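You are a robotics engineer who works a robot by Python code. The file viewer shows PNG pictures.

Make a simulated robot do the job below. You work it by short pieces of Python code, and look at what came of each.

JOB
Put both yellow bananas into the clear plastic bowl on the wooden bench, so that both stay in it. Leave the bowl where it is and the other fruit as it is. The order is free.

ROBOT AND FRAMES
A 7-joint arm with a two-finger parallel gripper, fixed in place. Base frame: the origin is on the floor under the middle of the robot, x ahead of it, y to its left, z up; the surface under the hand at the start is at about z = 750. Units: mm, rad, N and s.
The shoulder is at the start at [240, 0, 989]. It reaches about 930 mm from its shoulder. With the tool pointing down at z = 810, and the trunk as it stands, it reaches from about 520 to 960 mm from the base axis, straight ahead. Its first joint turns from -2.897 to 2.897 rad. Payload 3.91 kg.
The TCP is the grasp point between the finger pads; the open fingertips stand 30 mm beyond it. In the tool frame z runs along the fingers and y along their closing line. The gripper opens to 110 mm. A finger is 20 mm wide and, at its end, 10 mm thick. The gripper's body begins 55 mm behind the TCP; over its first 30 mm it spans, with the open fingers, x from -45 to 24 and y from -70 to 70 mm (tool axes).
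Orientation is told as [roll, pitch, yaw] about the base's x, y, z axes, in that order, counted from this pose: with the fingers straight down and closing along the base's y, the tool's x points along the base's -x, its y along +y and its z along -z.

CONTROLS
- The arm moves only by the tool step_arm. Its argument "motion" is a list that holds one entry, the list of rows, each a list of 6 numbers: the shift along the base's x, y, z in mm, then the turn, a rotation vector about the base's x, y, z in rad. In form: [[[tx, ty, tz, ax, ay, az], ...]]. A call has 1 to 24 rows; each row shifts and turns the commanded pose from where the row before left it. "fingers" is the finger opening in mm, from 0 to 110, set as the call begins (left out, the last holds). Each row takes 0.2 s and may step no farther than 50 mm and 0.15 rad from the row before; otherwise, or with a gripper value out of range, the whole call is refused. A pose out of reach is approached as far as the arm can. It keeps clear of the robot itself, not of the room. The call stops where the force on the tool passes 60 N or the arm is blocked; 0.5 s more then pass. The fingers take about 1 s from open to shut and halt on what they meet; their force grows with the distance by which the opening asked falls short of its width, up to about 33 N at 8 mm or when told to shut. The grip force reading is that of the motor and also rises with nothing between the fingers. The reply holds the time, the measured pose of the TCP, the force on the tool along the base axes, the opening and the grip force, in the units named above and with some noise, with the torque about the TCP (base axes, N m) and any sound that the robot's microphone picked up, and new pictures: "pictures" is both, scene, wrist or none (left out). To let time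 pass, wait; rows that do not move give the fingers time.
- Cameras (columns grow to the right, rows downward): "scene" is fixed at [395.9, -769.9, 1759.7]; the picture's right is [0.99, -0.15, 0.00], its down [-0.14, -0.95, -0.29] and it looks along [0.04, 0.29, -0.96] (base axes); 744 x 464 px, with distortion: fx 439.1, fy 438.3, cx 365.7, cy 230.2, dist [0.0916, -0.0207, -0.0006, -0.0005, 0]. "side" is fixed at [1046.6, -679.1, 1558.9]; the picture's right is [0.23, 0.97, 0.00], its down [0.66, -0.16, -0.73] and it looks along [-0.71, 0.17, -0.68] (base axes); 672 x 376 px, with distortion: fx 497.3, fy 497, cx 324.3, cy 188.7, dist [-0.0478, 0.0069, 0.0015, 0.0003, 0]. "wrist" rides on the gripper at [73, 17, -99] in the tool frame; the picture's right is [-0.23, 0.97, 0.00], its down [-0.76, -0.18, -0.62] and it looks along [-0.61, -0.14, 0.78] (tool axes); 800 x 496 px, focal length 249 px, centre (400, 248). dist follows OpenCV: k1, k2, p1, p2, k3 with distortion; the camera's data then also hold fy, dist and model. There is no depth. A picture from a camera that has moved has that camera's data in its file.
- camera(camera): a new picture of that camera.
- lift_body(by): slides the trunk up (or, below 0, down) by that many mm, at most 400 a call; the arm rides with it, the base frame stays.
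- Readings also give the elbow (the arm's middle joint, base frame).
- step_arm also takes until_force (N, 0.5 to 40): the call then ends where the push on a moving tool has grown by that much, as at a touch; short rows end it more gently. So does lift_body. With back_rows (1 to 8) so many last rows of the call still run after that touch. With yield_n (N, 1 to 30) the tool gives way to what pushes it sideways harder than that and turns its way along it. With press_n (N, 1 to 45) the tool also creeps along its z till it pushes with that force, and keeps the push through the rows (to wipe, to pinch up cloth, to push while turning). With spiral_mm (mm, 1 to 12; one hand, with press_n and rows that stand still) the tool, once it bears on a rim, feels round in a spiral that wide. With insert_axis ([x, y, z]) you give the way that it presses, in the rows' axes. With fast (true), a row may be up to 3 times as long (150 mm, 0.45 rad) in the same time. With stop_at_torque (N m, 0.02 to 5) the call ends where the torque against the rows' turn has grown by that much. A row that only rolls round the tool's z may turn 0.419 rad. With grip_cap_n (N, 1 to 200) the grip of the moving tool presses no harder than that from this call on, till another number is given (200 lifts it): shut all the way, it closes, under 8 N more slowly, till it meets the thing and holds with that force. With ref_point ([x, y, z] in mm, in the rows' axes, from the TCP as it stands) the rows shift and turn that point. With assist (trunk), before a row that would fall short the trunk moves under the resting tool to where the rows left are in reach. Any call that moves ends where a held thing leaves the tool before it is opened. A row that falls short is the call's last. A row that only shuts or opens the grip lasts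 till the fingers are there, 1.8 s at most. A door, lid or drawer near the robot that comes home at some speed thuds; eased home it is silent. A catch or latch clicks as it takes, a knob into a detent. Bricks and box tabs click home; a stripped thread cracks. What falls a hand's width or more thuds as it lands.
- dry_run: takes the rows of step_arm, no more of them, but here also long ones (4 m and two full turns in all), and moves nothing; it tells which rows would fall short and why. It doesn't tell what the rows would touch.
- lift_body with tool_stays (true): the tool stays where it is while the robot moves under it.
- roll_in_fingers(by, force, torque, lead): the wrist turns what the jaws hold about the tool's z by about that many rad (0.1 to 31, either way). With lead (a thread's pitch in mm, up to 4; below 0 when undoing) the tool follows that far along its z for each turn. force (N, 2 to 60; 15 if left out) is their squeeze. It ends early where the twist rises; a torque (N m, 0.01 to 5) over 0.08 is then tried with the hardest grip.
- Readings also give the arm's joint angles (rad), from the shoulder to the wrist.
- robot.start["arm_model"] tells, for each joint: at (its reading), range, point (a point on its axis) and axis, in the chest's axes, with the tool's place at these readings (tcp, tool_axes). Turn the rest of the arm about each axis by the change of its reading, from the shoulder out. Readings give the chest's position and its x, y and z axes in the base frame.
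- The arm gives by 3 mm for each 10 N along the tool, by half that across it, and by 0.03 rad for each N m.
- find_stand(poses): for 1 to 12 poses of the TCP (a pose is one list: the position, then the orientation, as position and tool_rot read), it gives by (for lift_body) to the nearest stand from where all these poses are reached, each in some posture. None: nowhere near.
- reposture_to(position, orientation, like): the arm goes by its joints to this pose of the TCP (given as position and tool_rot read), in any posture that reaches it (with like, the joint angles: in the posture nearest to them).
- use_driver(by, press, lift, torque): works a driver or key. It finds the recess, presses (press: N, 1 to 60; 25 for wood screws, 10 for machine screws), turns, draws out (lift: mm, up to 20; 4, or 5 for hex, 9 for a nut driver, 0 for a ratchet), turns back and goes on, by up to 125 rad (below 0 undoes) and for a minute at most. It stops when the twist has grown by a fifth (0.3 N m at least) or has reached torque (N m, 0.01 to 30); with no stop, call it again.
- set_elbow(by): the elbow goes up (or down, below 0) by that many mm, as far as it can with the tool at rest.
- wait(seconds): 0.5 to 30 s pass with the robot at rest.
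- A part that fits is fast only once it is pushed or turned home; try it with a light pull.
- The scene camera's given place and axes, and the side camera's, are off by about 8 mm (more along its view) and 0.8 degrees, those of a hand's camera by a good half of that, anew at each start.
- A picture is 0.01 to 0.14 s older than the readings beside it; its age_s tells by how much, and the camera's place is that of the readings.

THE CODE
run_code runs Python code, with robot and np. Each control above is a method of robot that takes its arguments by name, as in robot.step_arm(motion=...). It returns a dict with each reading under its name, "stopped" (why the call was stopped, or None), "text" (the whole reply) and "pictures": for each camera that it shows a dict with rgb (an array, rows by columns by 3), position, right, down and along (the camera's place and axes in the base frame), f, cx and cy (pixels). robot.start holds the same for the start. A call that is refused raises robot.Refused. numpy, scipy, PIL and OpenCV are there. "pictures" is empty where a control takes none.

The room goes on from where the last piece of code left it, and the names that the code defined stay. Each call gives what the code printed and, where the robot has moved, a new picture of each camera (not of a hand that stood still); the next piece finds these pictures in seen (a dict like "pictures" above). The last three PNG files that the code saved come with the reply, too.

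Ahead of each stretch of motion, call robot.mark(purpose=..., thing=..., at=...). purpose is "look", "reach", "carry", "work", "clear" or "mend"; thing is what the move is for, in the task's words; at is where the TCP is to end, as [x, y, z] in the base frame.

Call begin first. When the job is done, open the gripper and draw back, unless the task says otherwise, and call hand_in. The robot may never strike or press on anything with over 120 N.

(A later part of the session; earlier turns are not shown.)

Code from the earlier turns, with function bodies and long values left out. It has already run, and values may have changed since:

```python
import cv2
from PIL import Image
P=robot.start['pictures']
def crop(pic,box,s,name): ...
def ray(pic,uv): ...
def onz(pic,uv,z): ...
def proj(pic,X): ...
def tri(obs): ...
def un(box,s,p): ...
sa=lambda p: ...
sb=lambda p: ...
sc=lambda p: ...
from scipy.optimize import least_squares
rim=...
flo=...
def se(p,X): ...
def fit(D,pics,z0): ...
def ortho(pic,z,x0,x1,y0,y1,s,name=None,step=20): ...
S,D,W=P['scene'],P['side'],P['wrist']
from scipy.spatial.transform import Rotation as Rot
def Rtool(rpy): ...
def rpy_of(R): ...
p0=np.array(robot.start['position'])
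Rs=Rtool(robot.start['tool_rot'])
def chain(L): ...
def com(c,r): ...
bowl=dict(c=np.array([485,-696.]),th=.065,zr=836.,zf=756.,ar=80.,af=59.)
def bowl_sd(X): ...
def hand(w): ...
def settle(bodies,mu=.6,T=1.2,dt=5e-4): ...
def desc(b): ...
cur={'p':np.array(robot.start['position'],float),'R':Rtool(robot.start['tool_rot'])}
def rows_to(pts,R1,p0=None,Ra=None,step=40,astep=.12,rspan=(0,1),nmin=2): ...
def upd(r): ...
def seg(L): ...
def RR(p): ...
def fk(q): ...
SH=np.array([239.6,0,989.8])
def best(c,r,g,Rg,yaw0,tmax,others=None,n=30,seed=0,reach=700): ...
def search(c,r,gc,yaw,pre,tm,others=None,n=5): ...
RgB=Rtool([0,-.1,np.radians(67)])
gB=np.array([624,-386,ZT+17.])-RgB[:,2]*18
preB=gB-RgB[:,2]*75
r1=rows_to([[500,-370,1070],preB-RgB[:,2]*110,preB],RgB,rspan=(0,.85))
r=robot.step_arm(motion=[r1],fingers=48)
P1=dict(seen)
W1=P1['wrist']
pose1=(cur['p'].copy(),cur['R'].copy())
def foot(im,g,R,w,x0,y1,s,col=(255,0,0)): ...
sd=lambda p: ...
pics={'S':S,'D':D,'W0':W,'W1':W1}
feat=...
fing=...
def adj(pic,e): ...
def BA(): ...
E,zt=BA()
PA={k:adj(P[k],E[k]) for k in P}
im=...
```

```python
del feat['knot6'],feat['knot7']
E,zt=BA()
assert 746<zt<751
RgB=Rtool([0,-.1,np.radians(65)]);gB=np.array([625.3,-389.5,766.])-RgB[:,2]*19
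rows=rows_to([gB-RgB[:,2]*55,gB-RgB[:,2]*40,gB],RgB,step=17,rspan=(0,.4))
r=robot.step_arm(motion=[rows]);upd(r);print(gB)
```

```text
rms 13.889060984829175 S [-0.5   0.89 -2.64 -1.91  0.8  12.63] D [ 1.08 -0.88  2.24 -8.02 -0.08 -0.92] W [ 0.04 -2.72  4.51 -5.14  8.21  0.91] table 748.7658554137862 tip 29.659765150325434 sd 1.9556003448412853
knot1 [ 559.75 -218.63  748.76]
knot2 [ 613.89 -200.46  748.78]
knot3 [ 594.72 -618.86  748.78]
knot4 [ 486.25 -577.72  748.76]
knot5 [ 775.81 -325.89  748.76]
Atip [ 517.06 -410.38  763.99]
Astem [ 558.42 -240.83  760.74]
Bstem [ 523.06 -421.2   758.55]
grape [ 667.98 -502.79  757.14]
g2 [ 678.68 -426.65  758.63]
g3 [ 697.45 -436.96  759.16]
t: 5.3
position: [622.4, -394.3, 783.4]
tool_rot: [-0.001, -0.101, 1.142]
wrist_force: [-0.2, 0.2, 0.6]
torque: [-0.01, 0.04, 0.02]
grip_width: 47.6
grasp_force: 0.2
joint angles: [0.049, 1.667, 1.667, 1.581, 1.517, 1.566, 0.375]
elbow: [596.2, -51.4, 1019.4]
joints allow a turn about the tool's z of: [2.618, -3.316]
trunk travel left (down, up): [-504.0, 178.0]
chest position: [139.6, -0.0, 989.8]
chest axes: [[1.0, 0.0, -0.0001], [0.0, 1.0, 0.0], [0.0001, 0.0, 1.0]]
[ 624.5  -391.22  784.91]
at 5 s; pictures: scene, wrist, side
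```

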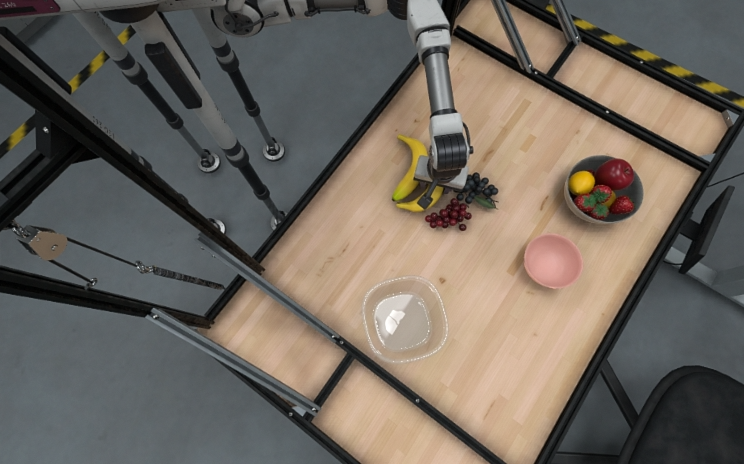

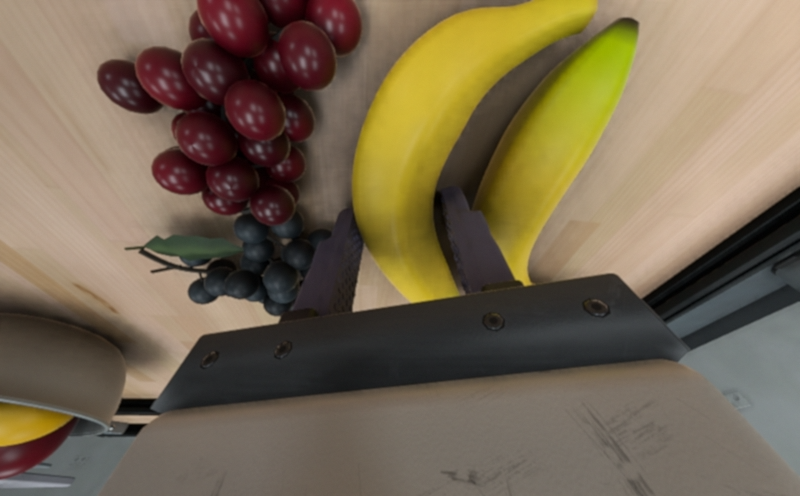

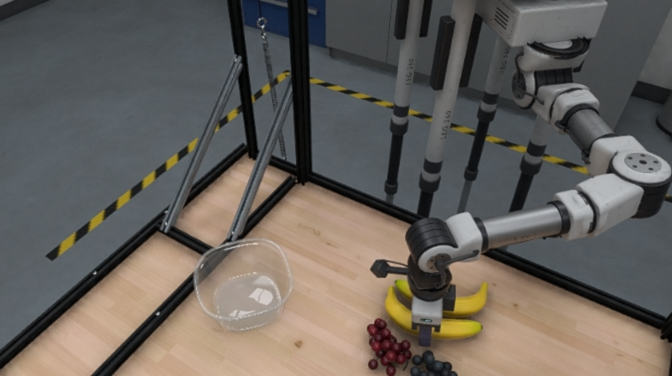

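```python
P2=dict(seen);pose2=(cur['p'].copy(),cur['R'].copy())
r=robot.step_arm(motion=[[[0]*6]],fingers=0,grip_cap_n=16);upd(r)
pc={k:adj(v,E[{'S':'scene','D':'side','W':'wrist'}[k[0]]]) for k,v in pics.items()}
for n,f in feat.items():
    X,e=tri([(pc[k],uv) for k,uv in f.items()]);print(n,X,np.array(e))
for k,(p,R),xy,uv in fing: print(k,proj(pc[k],p+R@[*xy,29.7])[0]-uv)
```

```text
t: 6.5
position: [622.5, -394.3, 783.3]
tool_rot: [-0.001, -0.101, 1.142]
wrist_force: [0.4, 0.4, 0.3]
mean force: [0.08, 0.0, -0.12]
torque: [-0.02, -0.01, -0.03]
grip_width: 37.6
grasp_force: 14.6
joint angles: [0.049, 1.667, 1.667, 1.581, 1.517, 1.566, 0.375]
elbow: [596.2, -51.4, 1019.4]
joints allow a turn about the tool's z of: [2.618, -3.316]
trunk travel left (down, up): [-504.0, 178.0]
chest position: [139.6, -0.0, 989.8]
chest axes: [[1.0, 0.0, 0.0], [0.0, 1.0, 0.0], [0.0, 0.0, 1.0]]
knot1 [ 559.86 -218.46  748.3 ] [0.23 0.48 0.27 0.81]
knot2 [ 613.96 -200.58  749.24] [0.47 0.23 0.29]
knot3 [ 595.29 -619.19  750.86] [0.53 0.53]
knot4 [ 486.25 -577.7   748.49] [0.46 0.29 0.6 ]
knot5 [ 721.82 -385.95  839.1 ] [24.42 72.16 83.02]
Atip [ 517.13 -410.13  764.08] [0.86 0.42 0.43 0.59]
Astem [ 558.53 -241.01  760.61] [1.21 1.06 0.38 0.95]
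Bstem [ 522.86 -421.68  758.35] [1.26 0.17 0.3  1.26]
grape [ 667.84 -502.96  757.04] [0.27 0.07 0.83 0.63]
g2 [ 678.66 -426.62  758.68] [0.31 0.39 0.14]
g3 [ 697.45 -436.99  759.18] [0.09 0.18 0.25]
W1 [ 0.63 -1.79]
W1 [1.54 1.45]
W1 [-1.33 -0.38]
W0 [-0.48 -1.26]
W0 [0.91 1.68]
W0 [-0.49 -0.57]
W0 [-1.21  2.72]
D [-0.86 -1.48]
D [-0.49 -1.18]
at 6 s; pictures: scene, wrist, side
```

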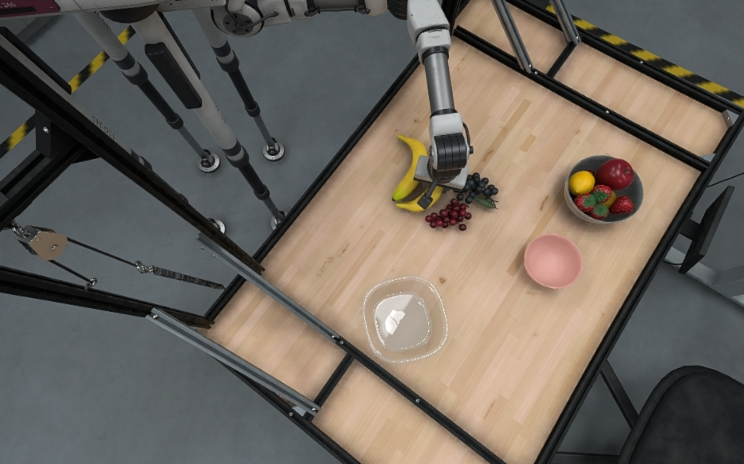

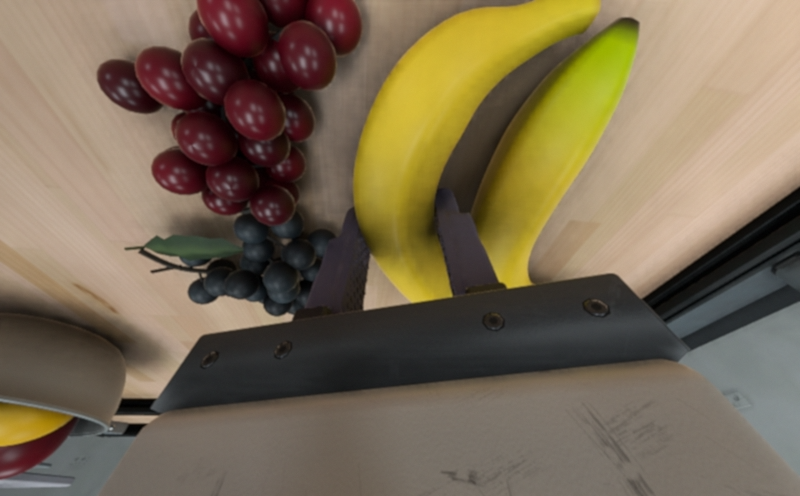

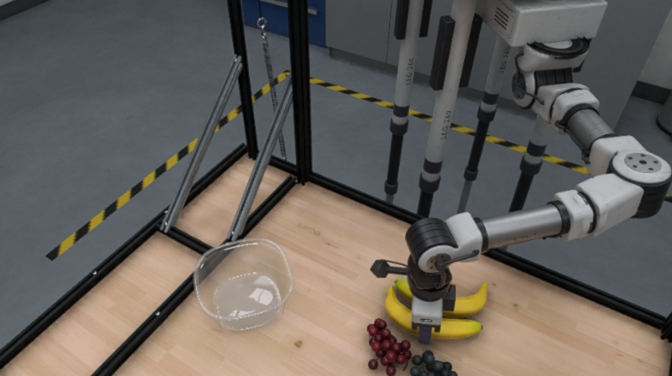

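```python
del feat['knot5']['W1']
E,zt=BA()
PA={k:adj(P[k],E[k]) for k in P}
fr=fit(rim,PA,830);ff=fit(flo,PA,760);print(fr,ff)
ZT=749.5
bowl.update(c=fr[0][:2],zr=fr[0][2]+1,zf=ZT+3.5,ar=80.5,af=58.5)
Bc,Br=chain([(647,-294,4),(647,-303,11),(645,-320,16),(641,-340,18),(636,-360,18.5),(629,-380,19),(620,-400,19),(605,-417,18),(587,-429,16.5),(567,-434,13.5),(550,-431,9),(537,-427,6.5),(527,-423,5.5)])
Ac,Ar=chain([(519,-408,4),(526,-402,11),(540,-390,16),(556,-376,18),(573,-359,18.5),(586,-341,19),(597,-321,19),(602,-300,18),(600,-280,16),(591,-265,12),(578,-256,8),(568,-249,6.5),(561,-243,5.5)])
for c in(Bc,Ac): c[-7:,2]-=np.linspace(1,7,7);c[:3,2]-=[3,2,1]
u=best(Bc,Br,cur['p'],cur['R'],1.1,.6,n=14,reach=702);u=sorted([a for a in u if abs(a[1][5]-105)<40],key=lambda a:a[0])
aB=u[0];print(aB[1],desc((aB[2],Br)));print(desc(settle([(aB[2],Br)],.7,T=.7)[0]))
locB=(Bc-cur['p'])@cur['R'];pl=aB[1];Rp=RR(pl)
up=pl[:3]+[2,14,88];print('wrist dist',np.linalg.norm(up-205*Rp[:,2]-SH))
for f in np.linspace(0,1,6):
    q=up+(pl[:3]-up)*f;print(q,(bowl_sd(locB@Rp.T+q)-Br).min())
rows=rows_to([cur['p']+[0,0,130],cur['p']+[0,-10,190],up+[25,90,45],up],Rp,step=36,rspan=(.15,.9))
def trace(rows,loc,rad):
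    p,R=cur['p'].copy(),cur['R'].copy()
    for w in rows:
        p=p+w[:3];R=Rot.from_rotvec(w[3:]).as_matrix()@R;X=loc@R.T+p
        print(p.round(),'low %.0f bowl %.0f wrist %.0f'%((X[:,2]-rad).min(),np.min(np.hypot(np.maximum(np.linalg.norm(X[:,:2]-bowl['c'],axis=1)-95,0),np.maximum(X[:,2]-bowl['zr'],0))-rad),np.linalg.norm(p-205*R[:,2]-SH)))
trace(rows,locB,Br)
print(robot.dry_run(motion=[rows+[list(pl[:3]-up)+[0,0,0]]])['text'])
```

```text
rms 0.6992300634343875 S [-0.99  1.57 -2.78 -1.36  1.25 10.25] D [ 0.92 -0.86  2.64 -8.08  0.   -1.85] W [ 0.01 -2.64  4.54 -4.63  8.47  0.97] table 748.9089114738664 tip 29.651535054603805 sd 1.9872365479670415
knot1 [ 559.42 -218.51  748.9 ]
knot2 [ 613.5  -200.28  748.92]
knot3 [ 594.89 -618.68  748.93]
knot4 [ 486.32 -577.63  748.89]
knot5 [ 775.4  -323.18  748.91]
Atip [ 516.94 -410.29  763.86]
Astem [ 558.21 -240.7   760.71]
Bstem [ 522.96 -421.11  758.42]
grape [ 667.92 -502.67  757.33]
g2 [ 678.57 -426.54  758.85]
g3 [ 697.34 -436.83  759.39]
(array([ 486.84, -696.9 ,  828.99,   83.65,    0.07,    2.86]), np.float64(1.0340339384129025)) (array([ 486.9 , -696.41,  753.67,   61.06,    0.06,    2.99]), np.float64(1.0828181869661608))
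[ 498.8  -721.11  826.79  -40.46   13.5   113.63] com [ 490. -719.  808.] tip [ 516. -643.  758.] stem [ 402. -753.  836.] top 853
com [ 494. -724.  802.] tip [ 522. -645.  761.] stem [ 430. -742.  875.] top 880
wrist dist 698.6492616389526
[ 500.8  -707.11  914.79] 15.771841341169093
[ 500.4  -709.91  897.19] 9.273688056946956
[ 500.   -712.71  879.59] 6.978667563861727
[ 499.6  -715.51  861.99] 4.6695777887361345
[ 499.2  -718.31  844.39] 2.344230317901004
[ 498.8  -721.11  826.79] -4.942833795595902e-07
[ 622. -394.  797.] low 762 bowl 166 wrist 557
[ 622. -395.  816.] low 780 bowl 166 wrist 558
[ 622. -396.  838.] low 802 bowl 164 wrist 561
[ 621. -400.  863.] low 827 bowl 161 wrist 564
[ 617. -410.  890.] low 852 bowl 155 wrist 568
[ 610. -428.  915.] low 873 bowl 147 wrist 577
[ 599. -454.  932.] low 887 bowl 134 wrist 589
[ 586. -484.  942.] low 893 bowl 121 wrist 601
[ 573. -516.  947.] low 893 bowl 110 wrist 613
[ 560. -548.  948.] low 890 bowl 100 wrist 625
[ 547. -579.  947.] low 884 bowl 86 wrist 637
[ 536. -608.  943.] low 877 bowl 70 wrist 648
[ 526. -635.  938.] low 869 bowl 52 wrist 658
[ 517. -658.  933.] low 860 bowl 35 wrist 668
[ 510. -678.  927.] low 853 bowl 23 wrist 679
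[ 504. -695.  920.] low 847 bowl 17 wrist 690
[ 501. -707.  915.] low 841 bowl 11 wrist 699
every row is in reach
at 6 s; pictures: scene, wrist, side
```

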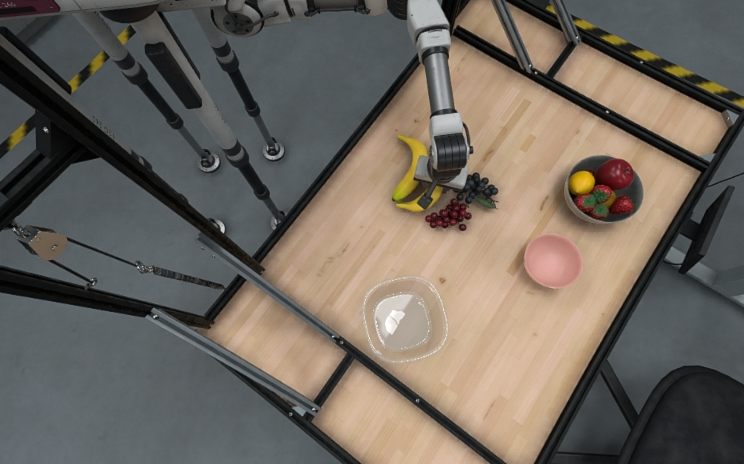

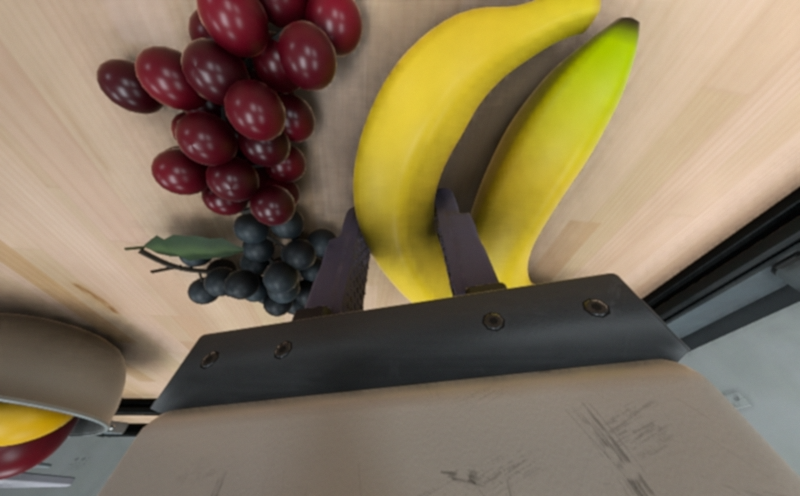

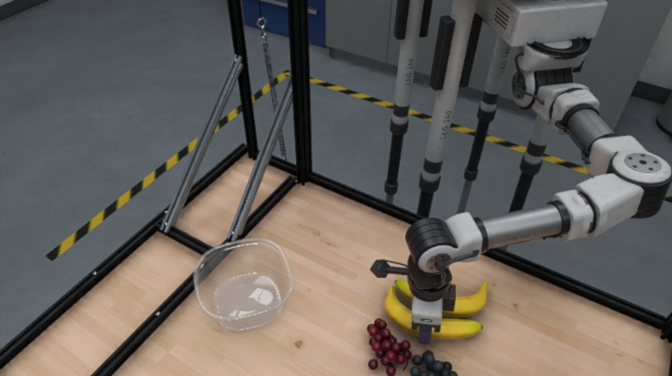

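```python
robot.mark(purpose='carry',thing='first yellow banana',at=pl[:3].tolist())
r=robot.step_arm(motion=[rows],pictures='both');upd(r);print(up)
def curve(a,z):
    t=np.linspace(0,2*np.pi,80);c,s=np.cos(t),np.sin(t);rr=a/(abs(c)**2.9+abs(s)**2.9)**(1/2.9)
    return np.c_[bowl['c'][0]+rr*np.cos(t+bowl['th']),bowl['c'][1]+rr*np.sin(t+bowl['th']),np.full(80,z)]
def overlay(k,pic,box,s,name,Xs=()):
    pa=adj(pic,E[k]);im=np.array(Image.fromarray(pic['rgb']).crop(box).resize((int((box[2]-box[0])*s),int((box[3]-box[1])*s)),Image.BICUBIC))
    for X,col in [(curve(83.6,829),(0,255,0))]+[(X,(255,0,0)) for X in Xs]:
        for q in (proj(pa,X)-box[:2]+.5)*s: cv2.circle(im,(int(q[0]),int(q[1])),2,col,-1)
    Image.fromarray(im).save(name)
def views(Xs=()):
    for k,box,s,n in(('wrist',(0,0,800,400),1.5,'a'),('scene',(330,220,500,390),5.5,'b'),('side',(140,150,360,350),5,'c')):
        overlay(k,robot.camera(camera=k)['pictures'][k],box,s,n+'.png',Xs)
views([locB@cur['R'].T+cur['p']])
```

```text
t: 10.2
position: [501.7, -705.5, 913.9]
tool_rot: [-0.056, 0.42, 1.123]
wrist_force: [-0.8, -0.7, -0.6]
torque: [0.05, -0.01, -0.01]
grip_width: 37.6
grasp_force: 14.2
joint angles: [0.771, 1.698, 1.449, 0.731, 1.424, 1.351, 0.501]
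elbow: [473.2, -272.0, 1039.3]
joints allow a turn about the tool's z of: [2.443, -3.491]
trunk travel left (down, up): [-504.0, 178.0]
chest position: [139.6, 0.2, 989.2]
chest axes: [[1.0, 0.0001, 0.0], [-0.0001, 1.0, 0.0001], [0.0, -0.0001, 1.0]]
[ 500.8  -707.11  914.79]
at 10 s; pictures: scene, wrist, side, a.png, b.png, c.png
```

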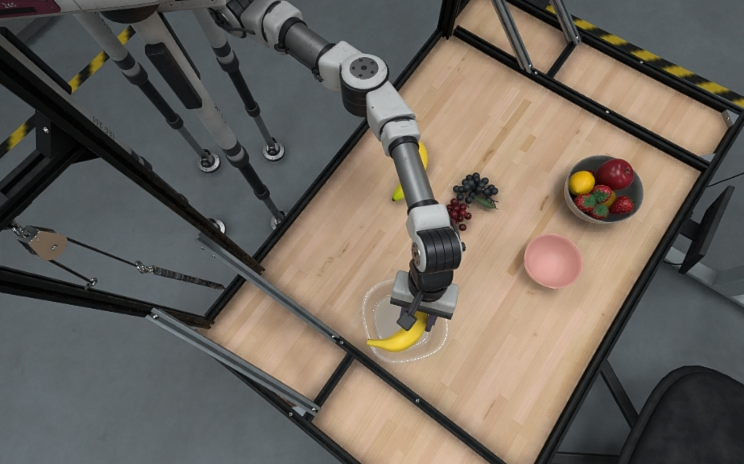

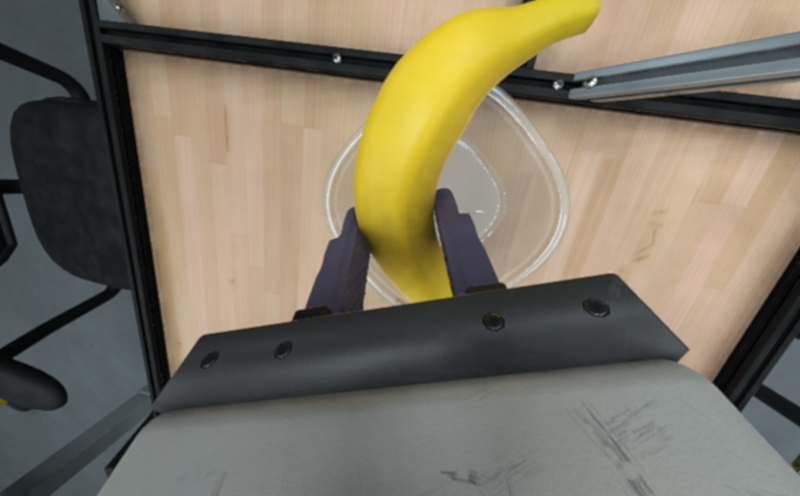

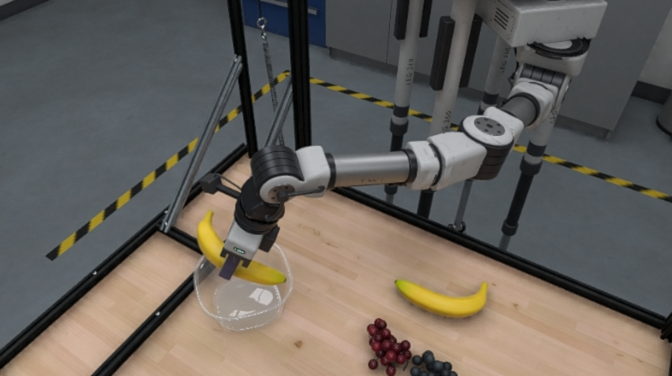

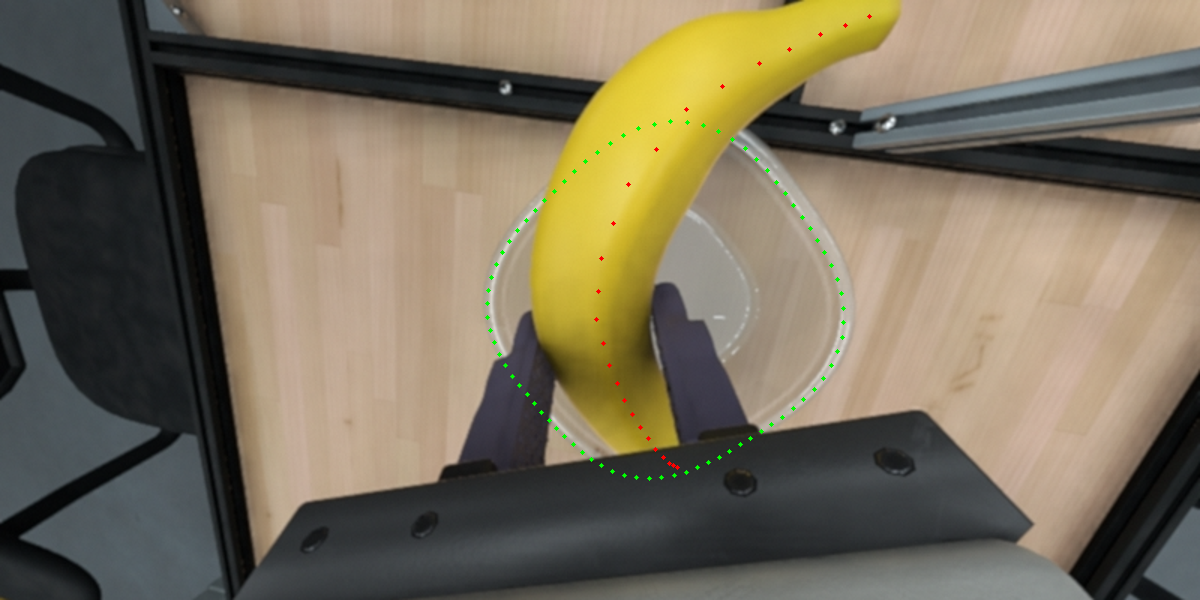

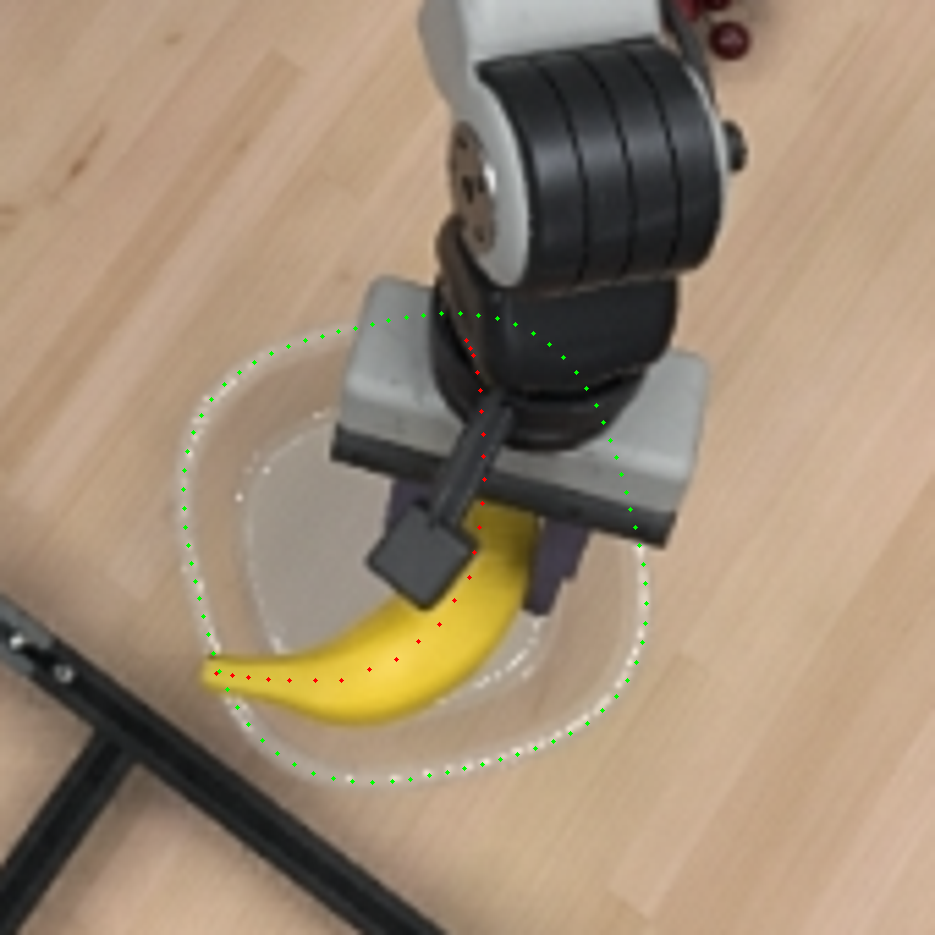

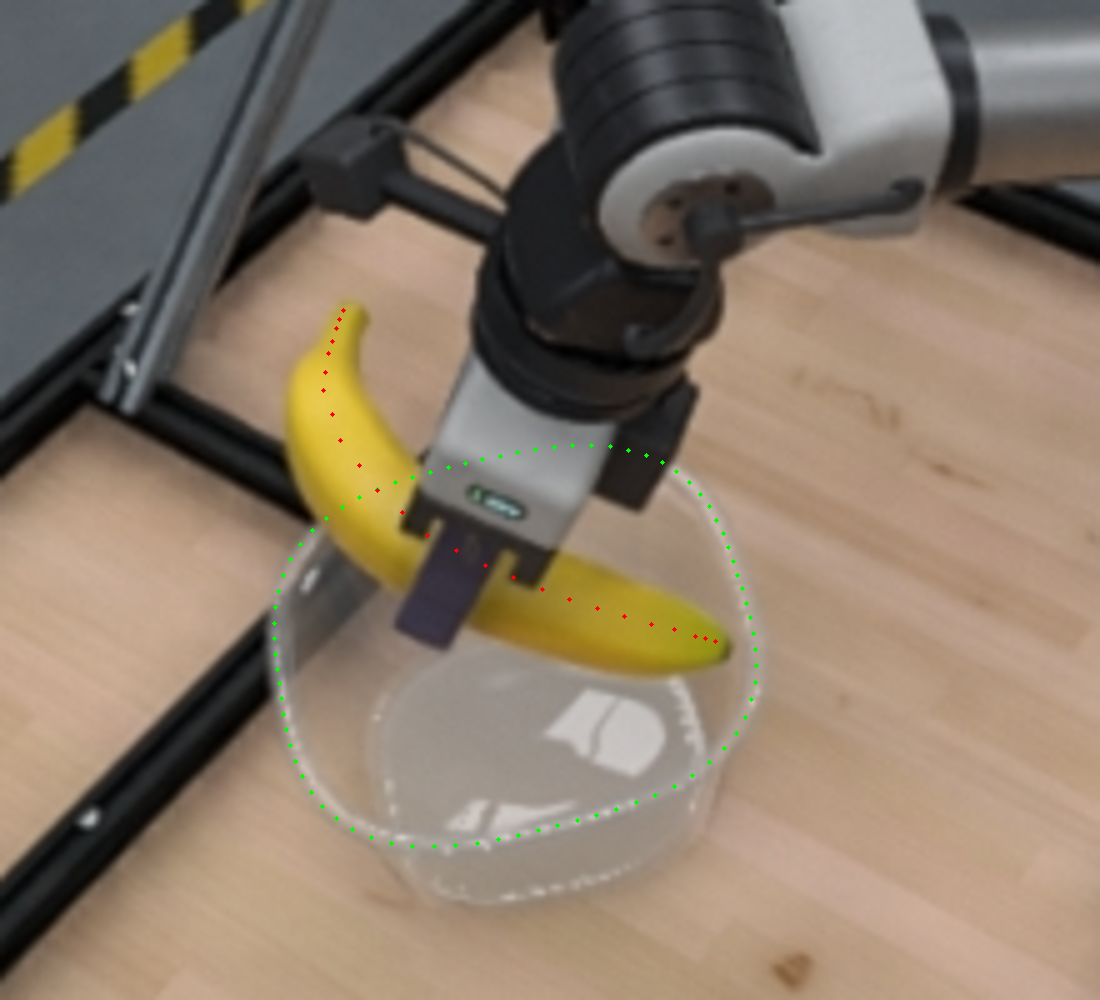

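```python
tgt=pl[:3]+[-1,-1,0];d=(tgt-up)/np.linalg.norm(tgt-up)
r=robot.step_arm(motion=[rows_to([tgt-d*14],Rp,step=22)]);upd(r)
dd=(tgt+d*1-cur['p'])/5
r=robot.step_arm(motion=[[list(dd)+[0,0,0]]*5],until_force=2);upd(r)
views([locB@cur['R'].T+cur['p']])
```

```text
t: 11.6
position: [500.4, -719.4, 843.8]
tool_rot: [-0.05, 0.43, 1.127]
wrist_force: [0.5, -0.5, -0.5]
torque: [-0.01, -0.01, 0.01]
grip_width: 37.6
grasp_force: 13.9
joint angles: [0.796, 1.599, 1.48, 0.705, 1.45, 1.251, 0.525]
elbow: [464.8, -282.9, 1001.3]
joints allow a turn about the tool's z of: [2.443, -3.491]
trunk travel left (down, up): [-504.0, 178.0]
chest position: [139.6, 0.2, 989.2]
chest axes: [[1.0, 0.0, 0.0], [0.0, 1.0, 0.0001], [0.0, -0.0001, 1.0]]
t: 13.1
position: [497.5, -720.9, 832.2]
tool_rot: [-0.05, 0.431, 1.126]
wrist_force: [-0.4, -0.1, 0.2]
torque: [-0.07, 0.07, -0.05]
grip_width: 37.6
grasp_force: 14.2
joint angles: [0.801, 1.585, 1.485, 0.7, 1.456, 1.237, 0.529]
elbow: [464.5, -281.5, 997.0]
joints allow a turn about the tool's z of: [2.443, -3.491]
trunk travel left (down, up): [-504.0, 179.0]
chest position: [139.6, 0.3, 989.2]
chest axes: [[1.0, 0.0, 0.0], [0.0, 1.0, 0.0], [0.0, 0.0, 1.0]]
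stopped in row 5: the force on the tool changed by as much as was asked; the commanded pose now lies on the row's line, as far along as the tool got
at 13 s; pictures: scene, wrist, side, a.png, b.png, c.png
```

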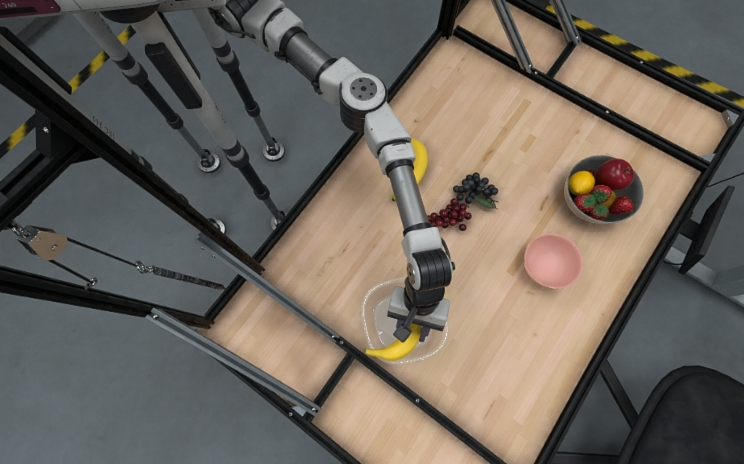

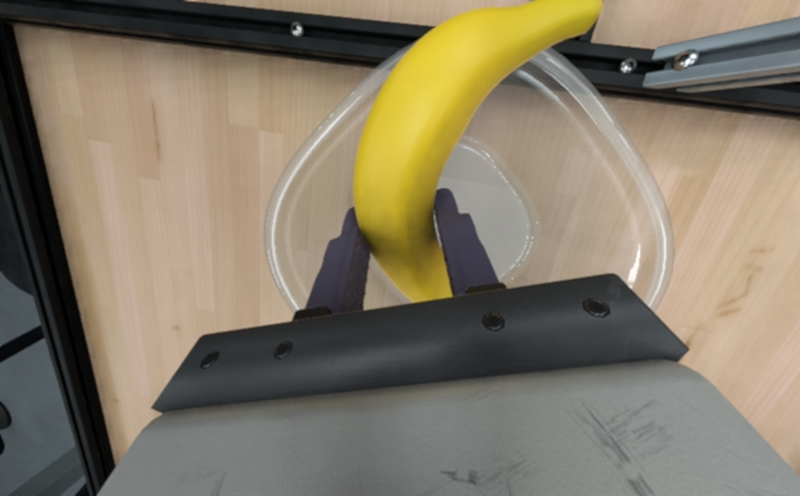

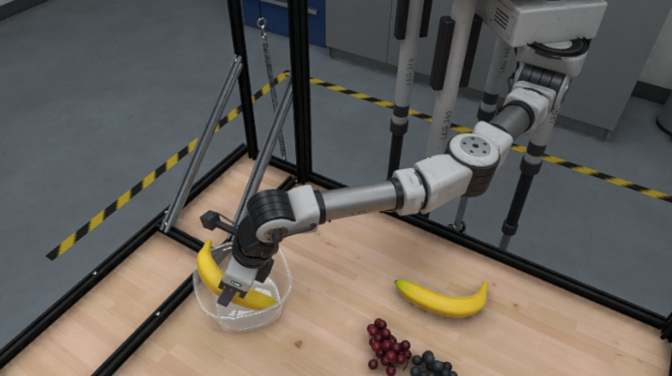

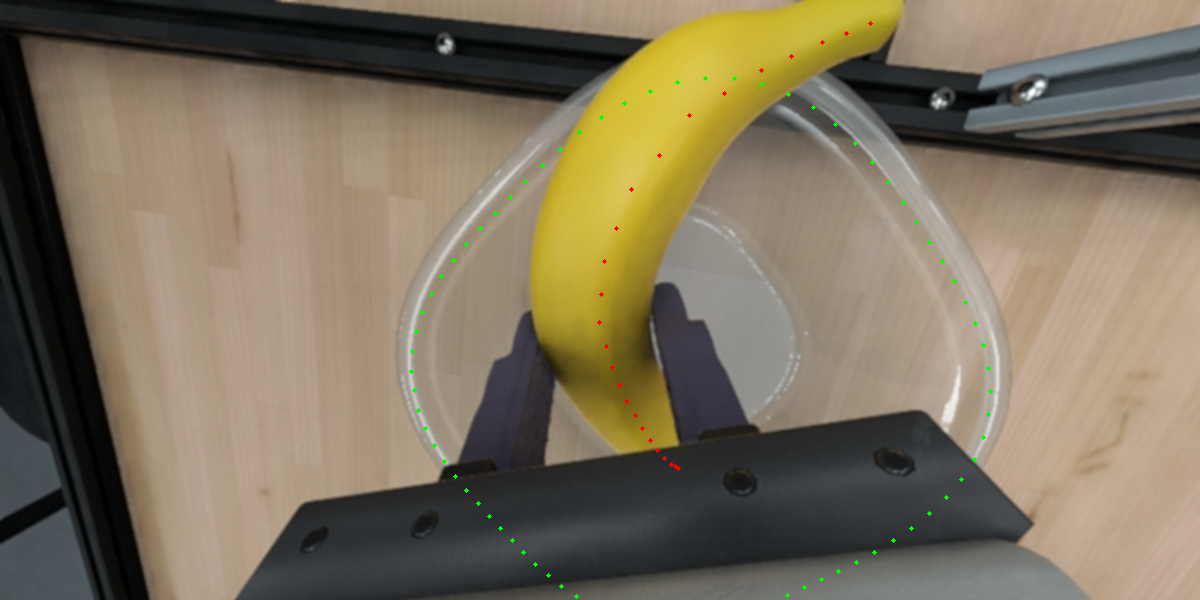

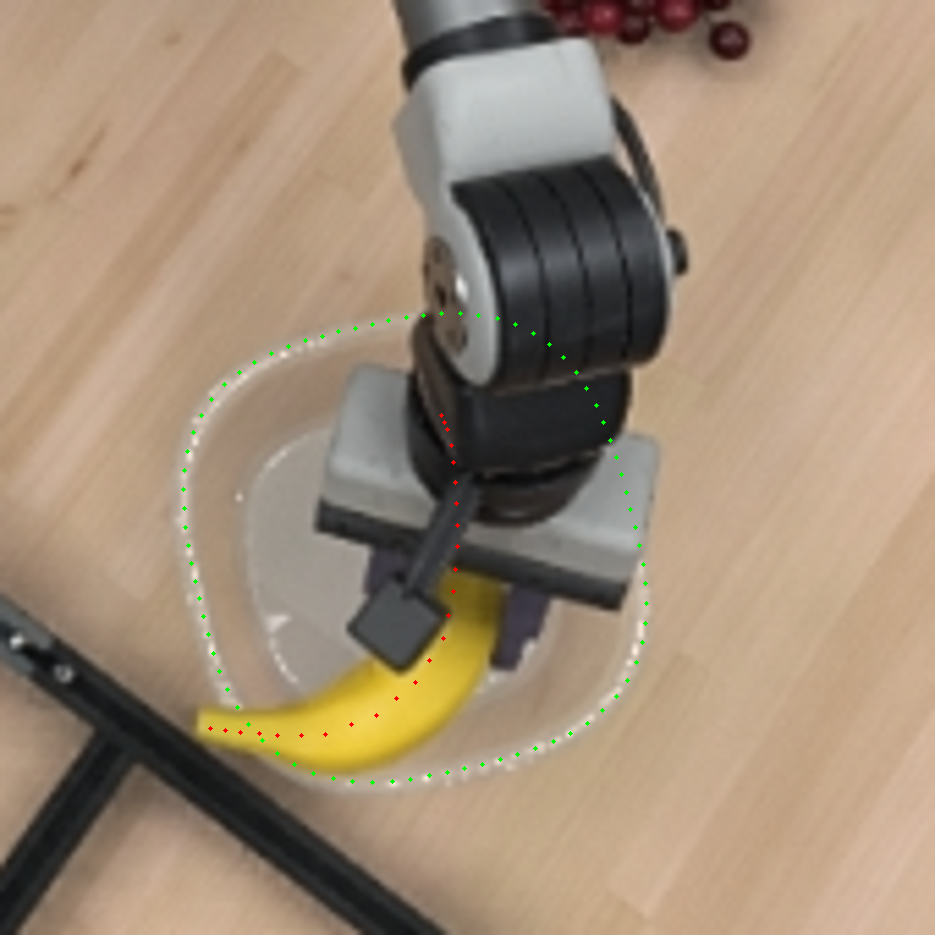

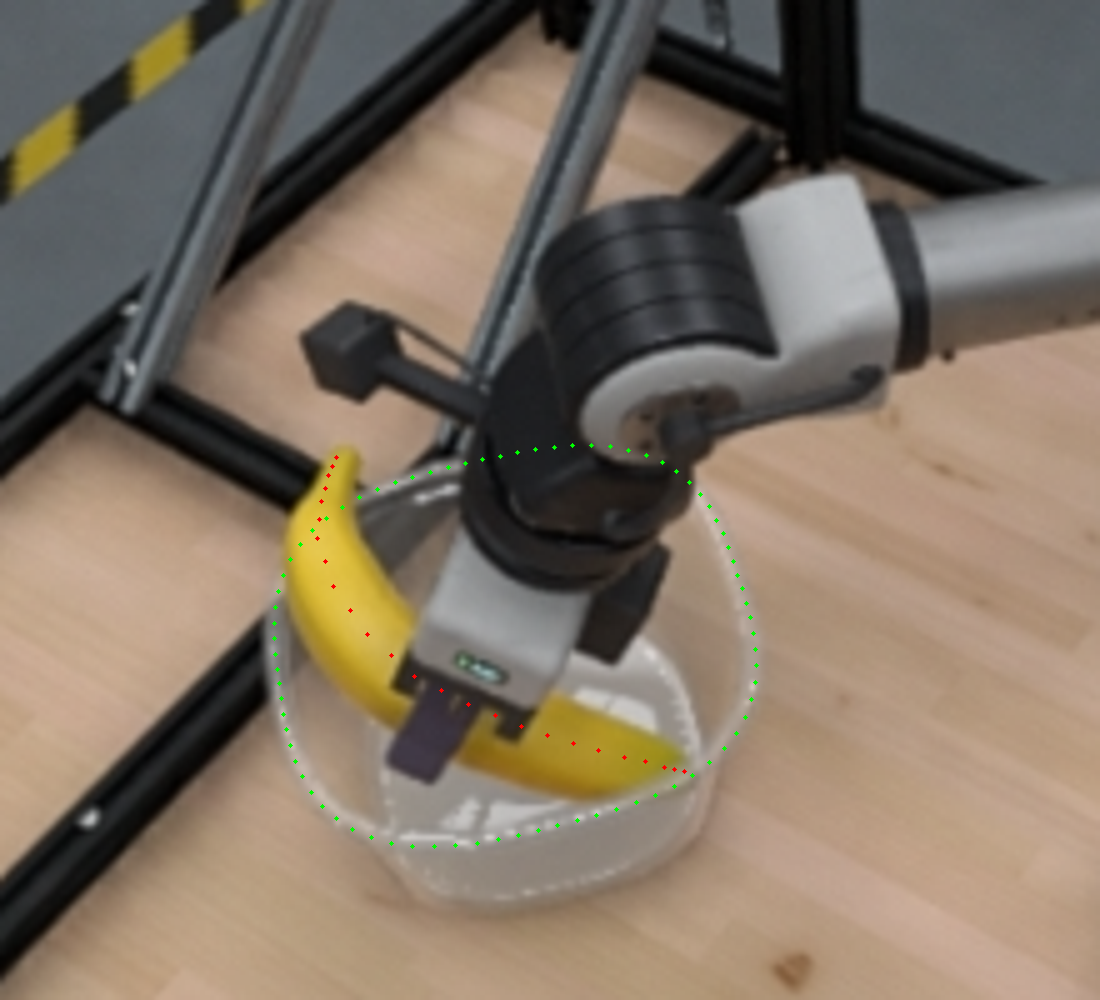

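```python
back=cur['p']-cur['R'][:,2]*75+[0,8,12]
robot.mark(purpose='clear',thing='first yellow banana',at=back.tolist())
r=robot.step_arm(motion=[[[0]*6]],fingers=56);upd(r)
views()
```

```text
t: 13.9
position: [497.3, -720.9, 832.1]
tool_rot: [-0.05, 0.431, 1.126]
wrist_force: [-1.3, -0.1, 0.5]
mean force: [-0.51, 0.13, 0.06]
torque: [0.03, -0.02, 0.0]
grip_width: 55.7
grasp_force: 0.2
joint angles: [0.803, 1.583, 1.485, 0.7, 1.456, 1.237, 0.529]
elbow: [464.5, -281.5, 997.0]
joints allow a turn about the tool's z of: [2.443, -3.491]
trunk travel left (down, up): [-504.0, 179.0]
chest position: [139.6, 0.3, 989.2]
chest axes: [[1.0, 0.0, 0.0], [0.0, 1.0, 0.0], [0.0, 0.0, 1.0]]
at 14 s; pictures: scene, wrist, side, a.png, b.png, c.png
```

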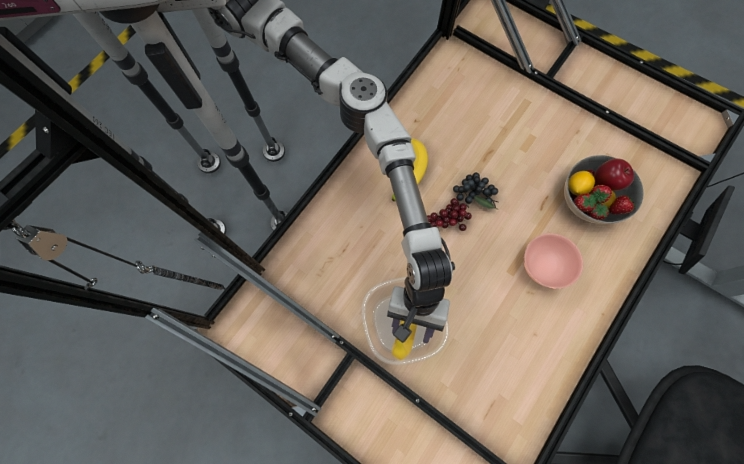

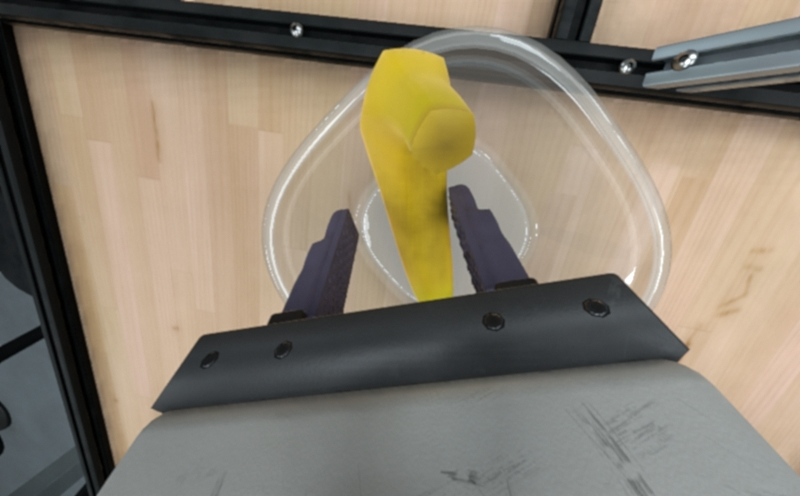

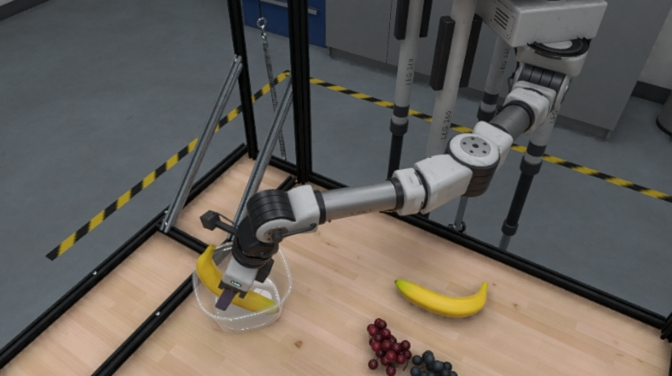

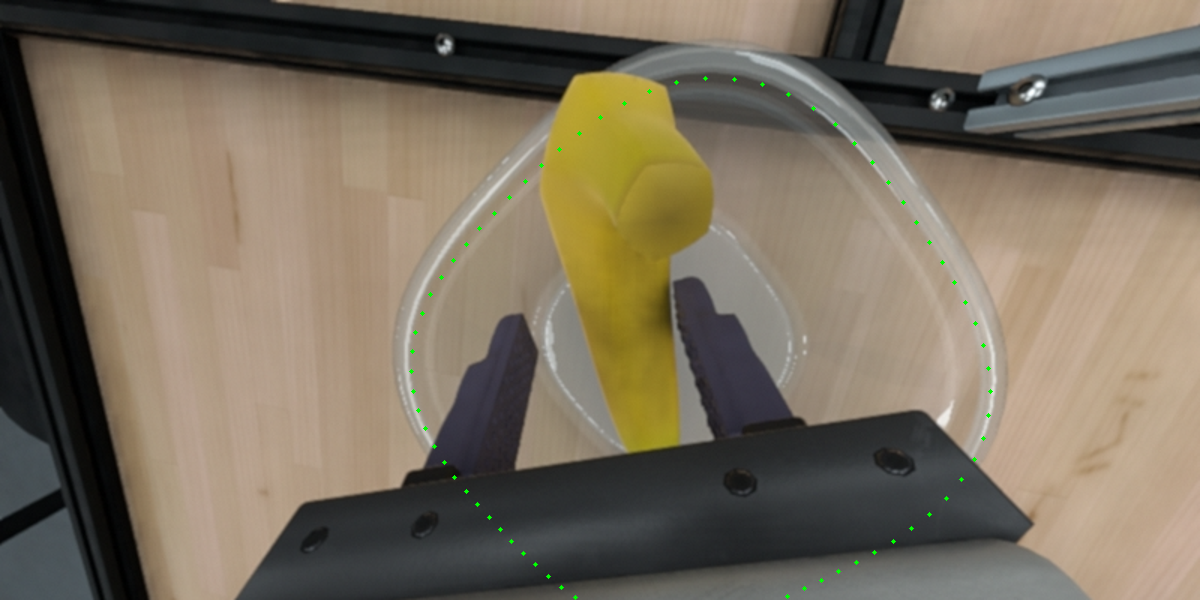

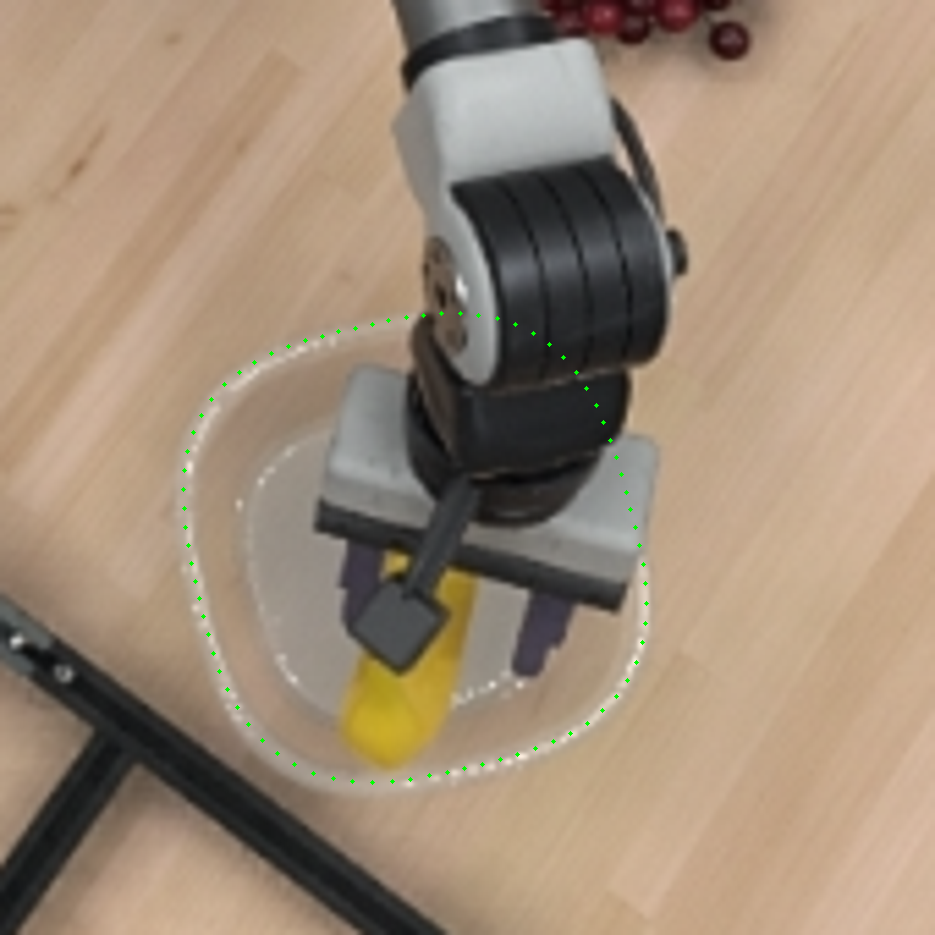

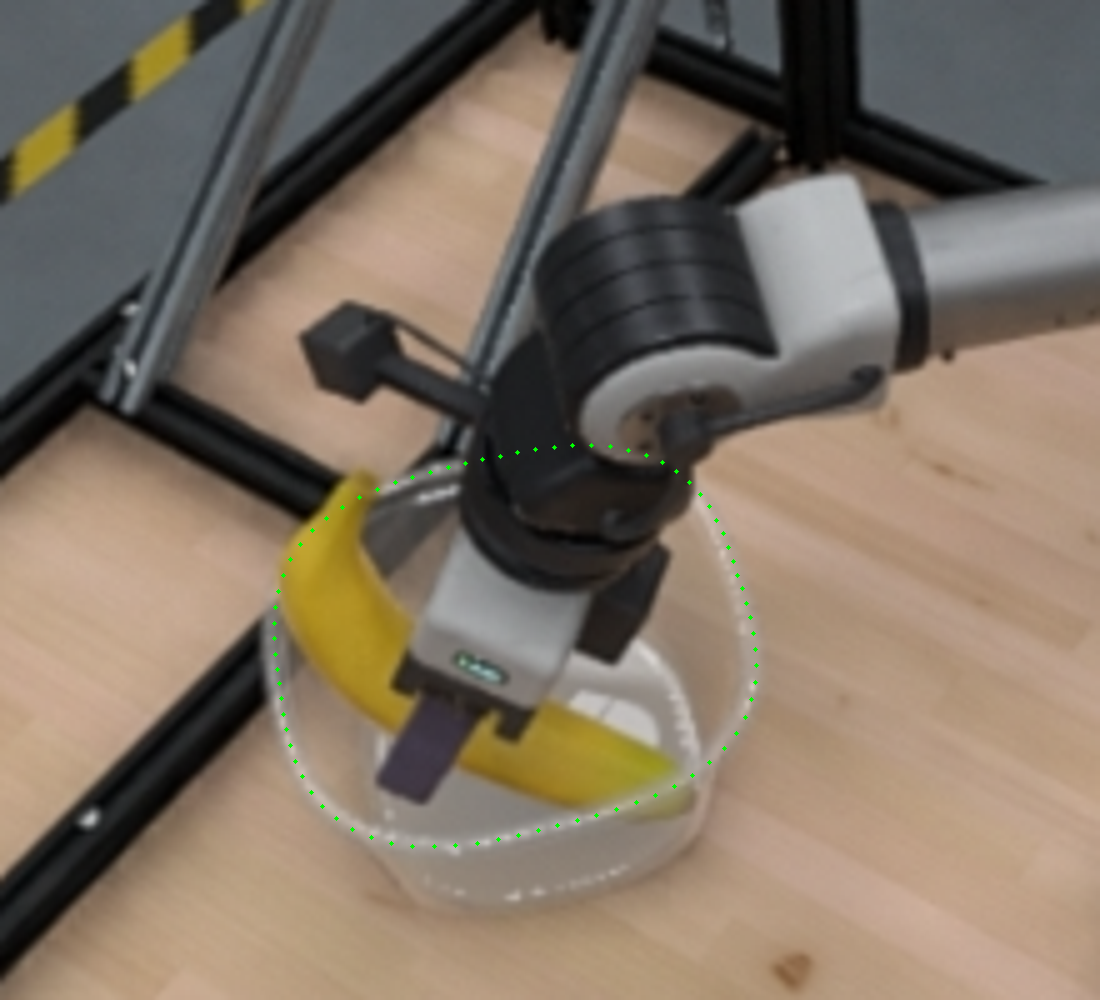

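```python
RgA=Rtool([0,0,np.radians(58)]);gA=np.array([586,-341,784.]);preA=gA+[0,0,100]
zz=cur['R'][:,2]
rows=rows_to([cur['p']-zz*130,cur['p']-zz*150+[0,30,0],preA+[-5,-70,55],preA],RgA,step=42,rspan=(.2,.95))
p=cur['p'].copy()
for w in rows: p=p+w[:3];print(p.round())
t=robot.dry_run(motion=[rows])['text'];print(t);assert t.startswith('every')
robot.mark(purpose='reach',thing='second yellow banana',at=gA.tolist())
r=robot.step_arm(motion=[rows]);upd(r)
views([Ac])
```

```text
[ 499. -714.  847.]
[ 502. -705.  866.]
[ 506. -691.  888.]
[ 512. -671.  911.]
[ 519. -642.  929.]
[ 527. -608.  939.]
[ 536. -570.  943.]
[ 546. -532.  941.]
[ 555. -494.  937.]
[ 563. -459.  930.]
[ 571. -426.  922.]
[ 577. -397.  913.]
[ 582. -373.  903.]
[ 585. -354.  893.]
[ 586. -341.  884.]
every row is in reach
t: 17.3
position: [585.5, -340.3, 883.2]
tool_rot: [-0.003, -0.002, 1.012]
wrist_force: [-0.7, 1.1, 0.2]
torque: [0.0, 0.01, 0.04]
grip_width: 55.7
grasp_force: 0.0
joint angles: [-0.159, 1.768, 1.466, 1.834, 1.358, 1.618, 0.44]
elbow: [593.8, 19.6, 1064.5]
joints allow a turn about the tool's z of: [2.443, -3.491]
trunk travel left (down, up): [-504.0, 179.0]
chest position: [139.6, 0.3, 989.2]
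chest axes: [[1.0, 0.0, 0.0], [0.0, 1.0, 0.0], [0.0, 0.0, 1.0]]
at 17 s; pictures: scene, wrist, side, a.png, b.png, c.png
```

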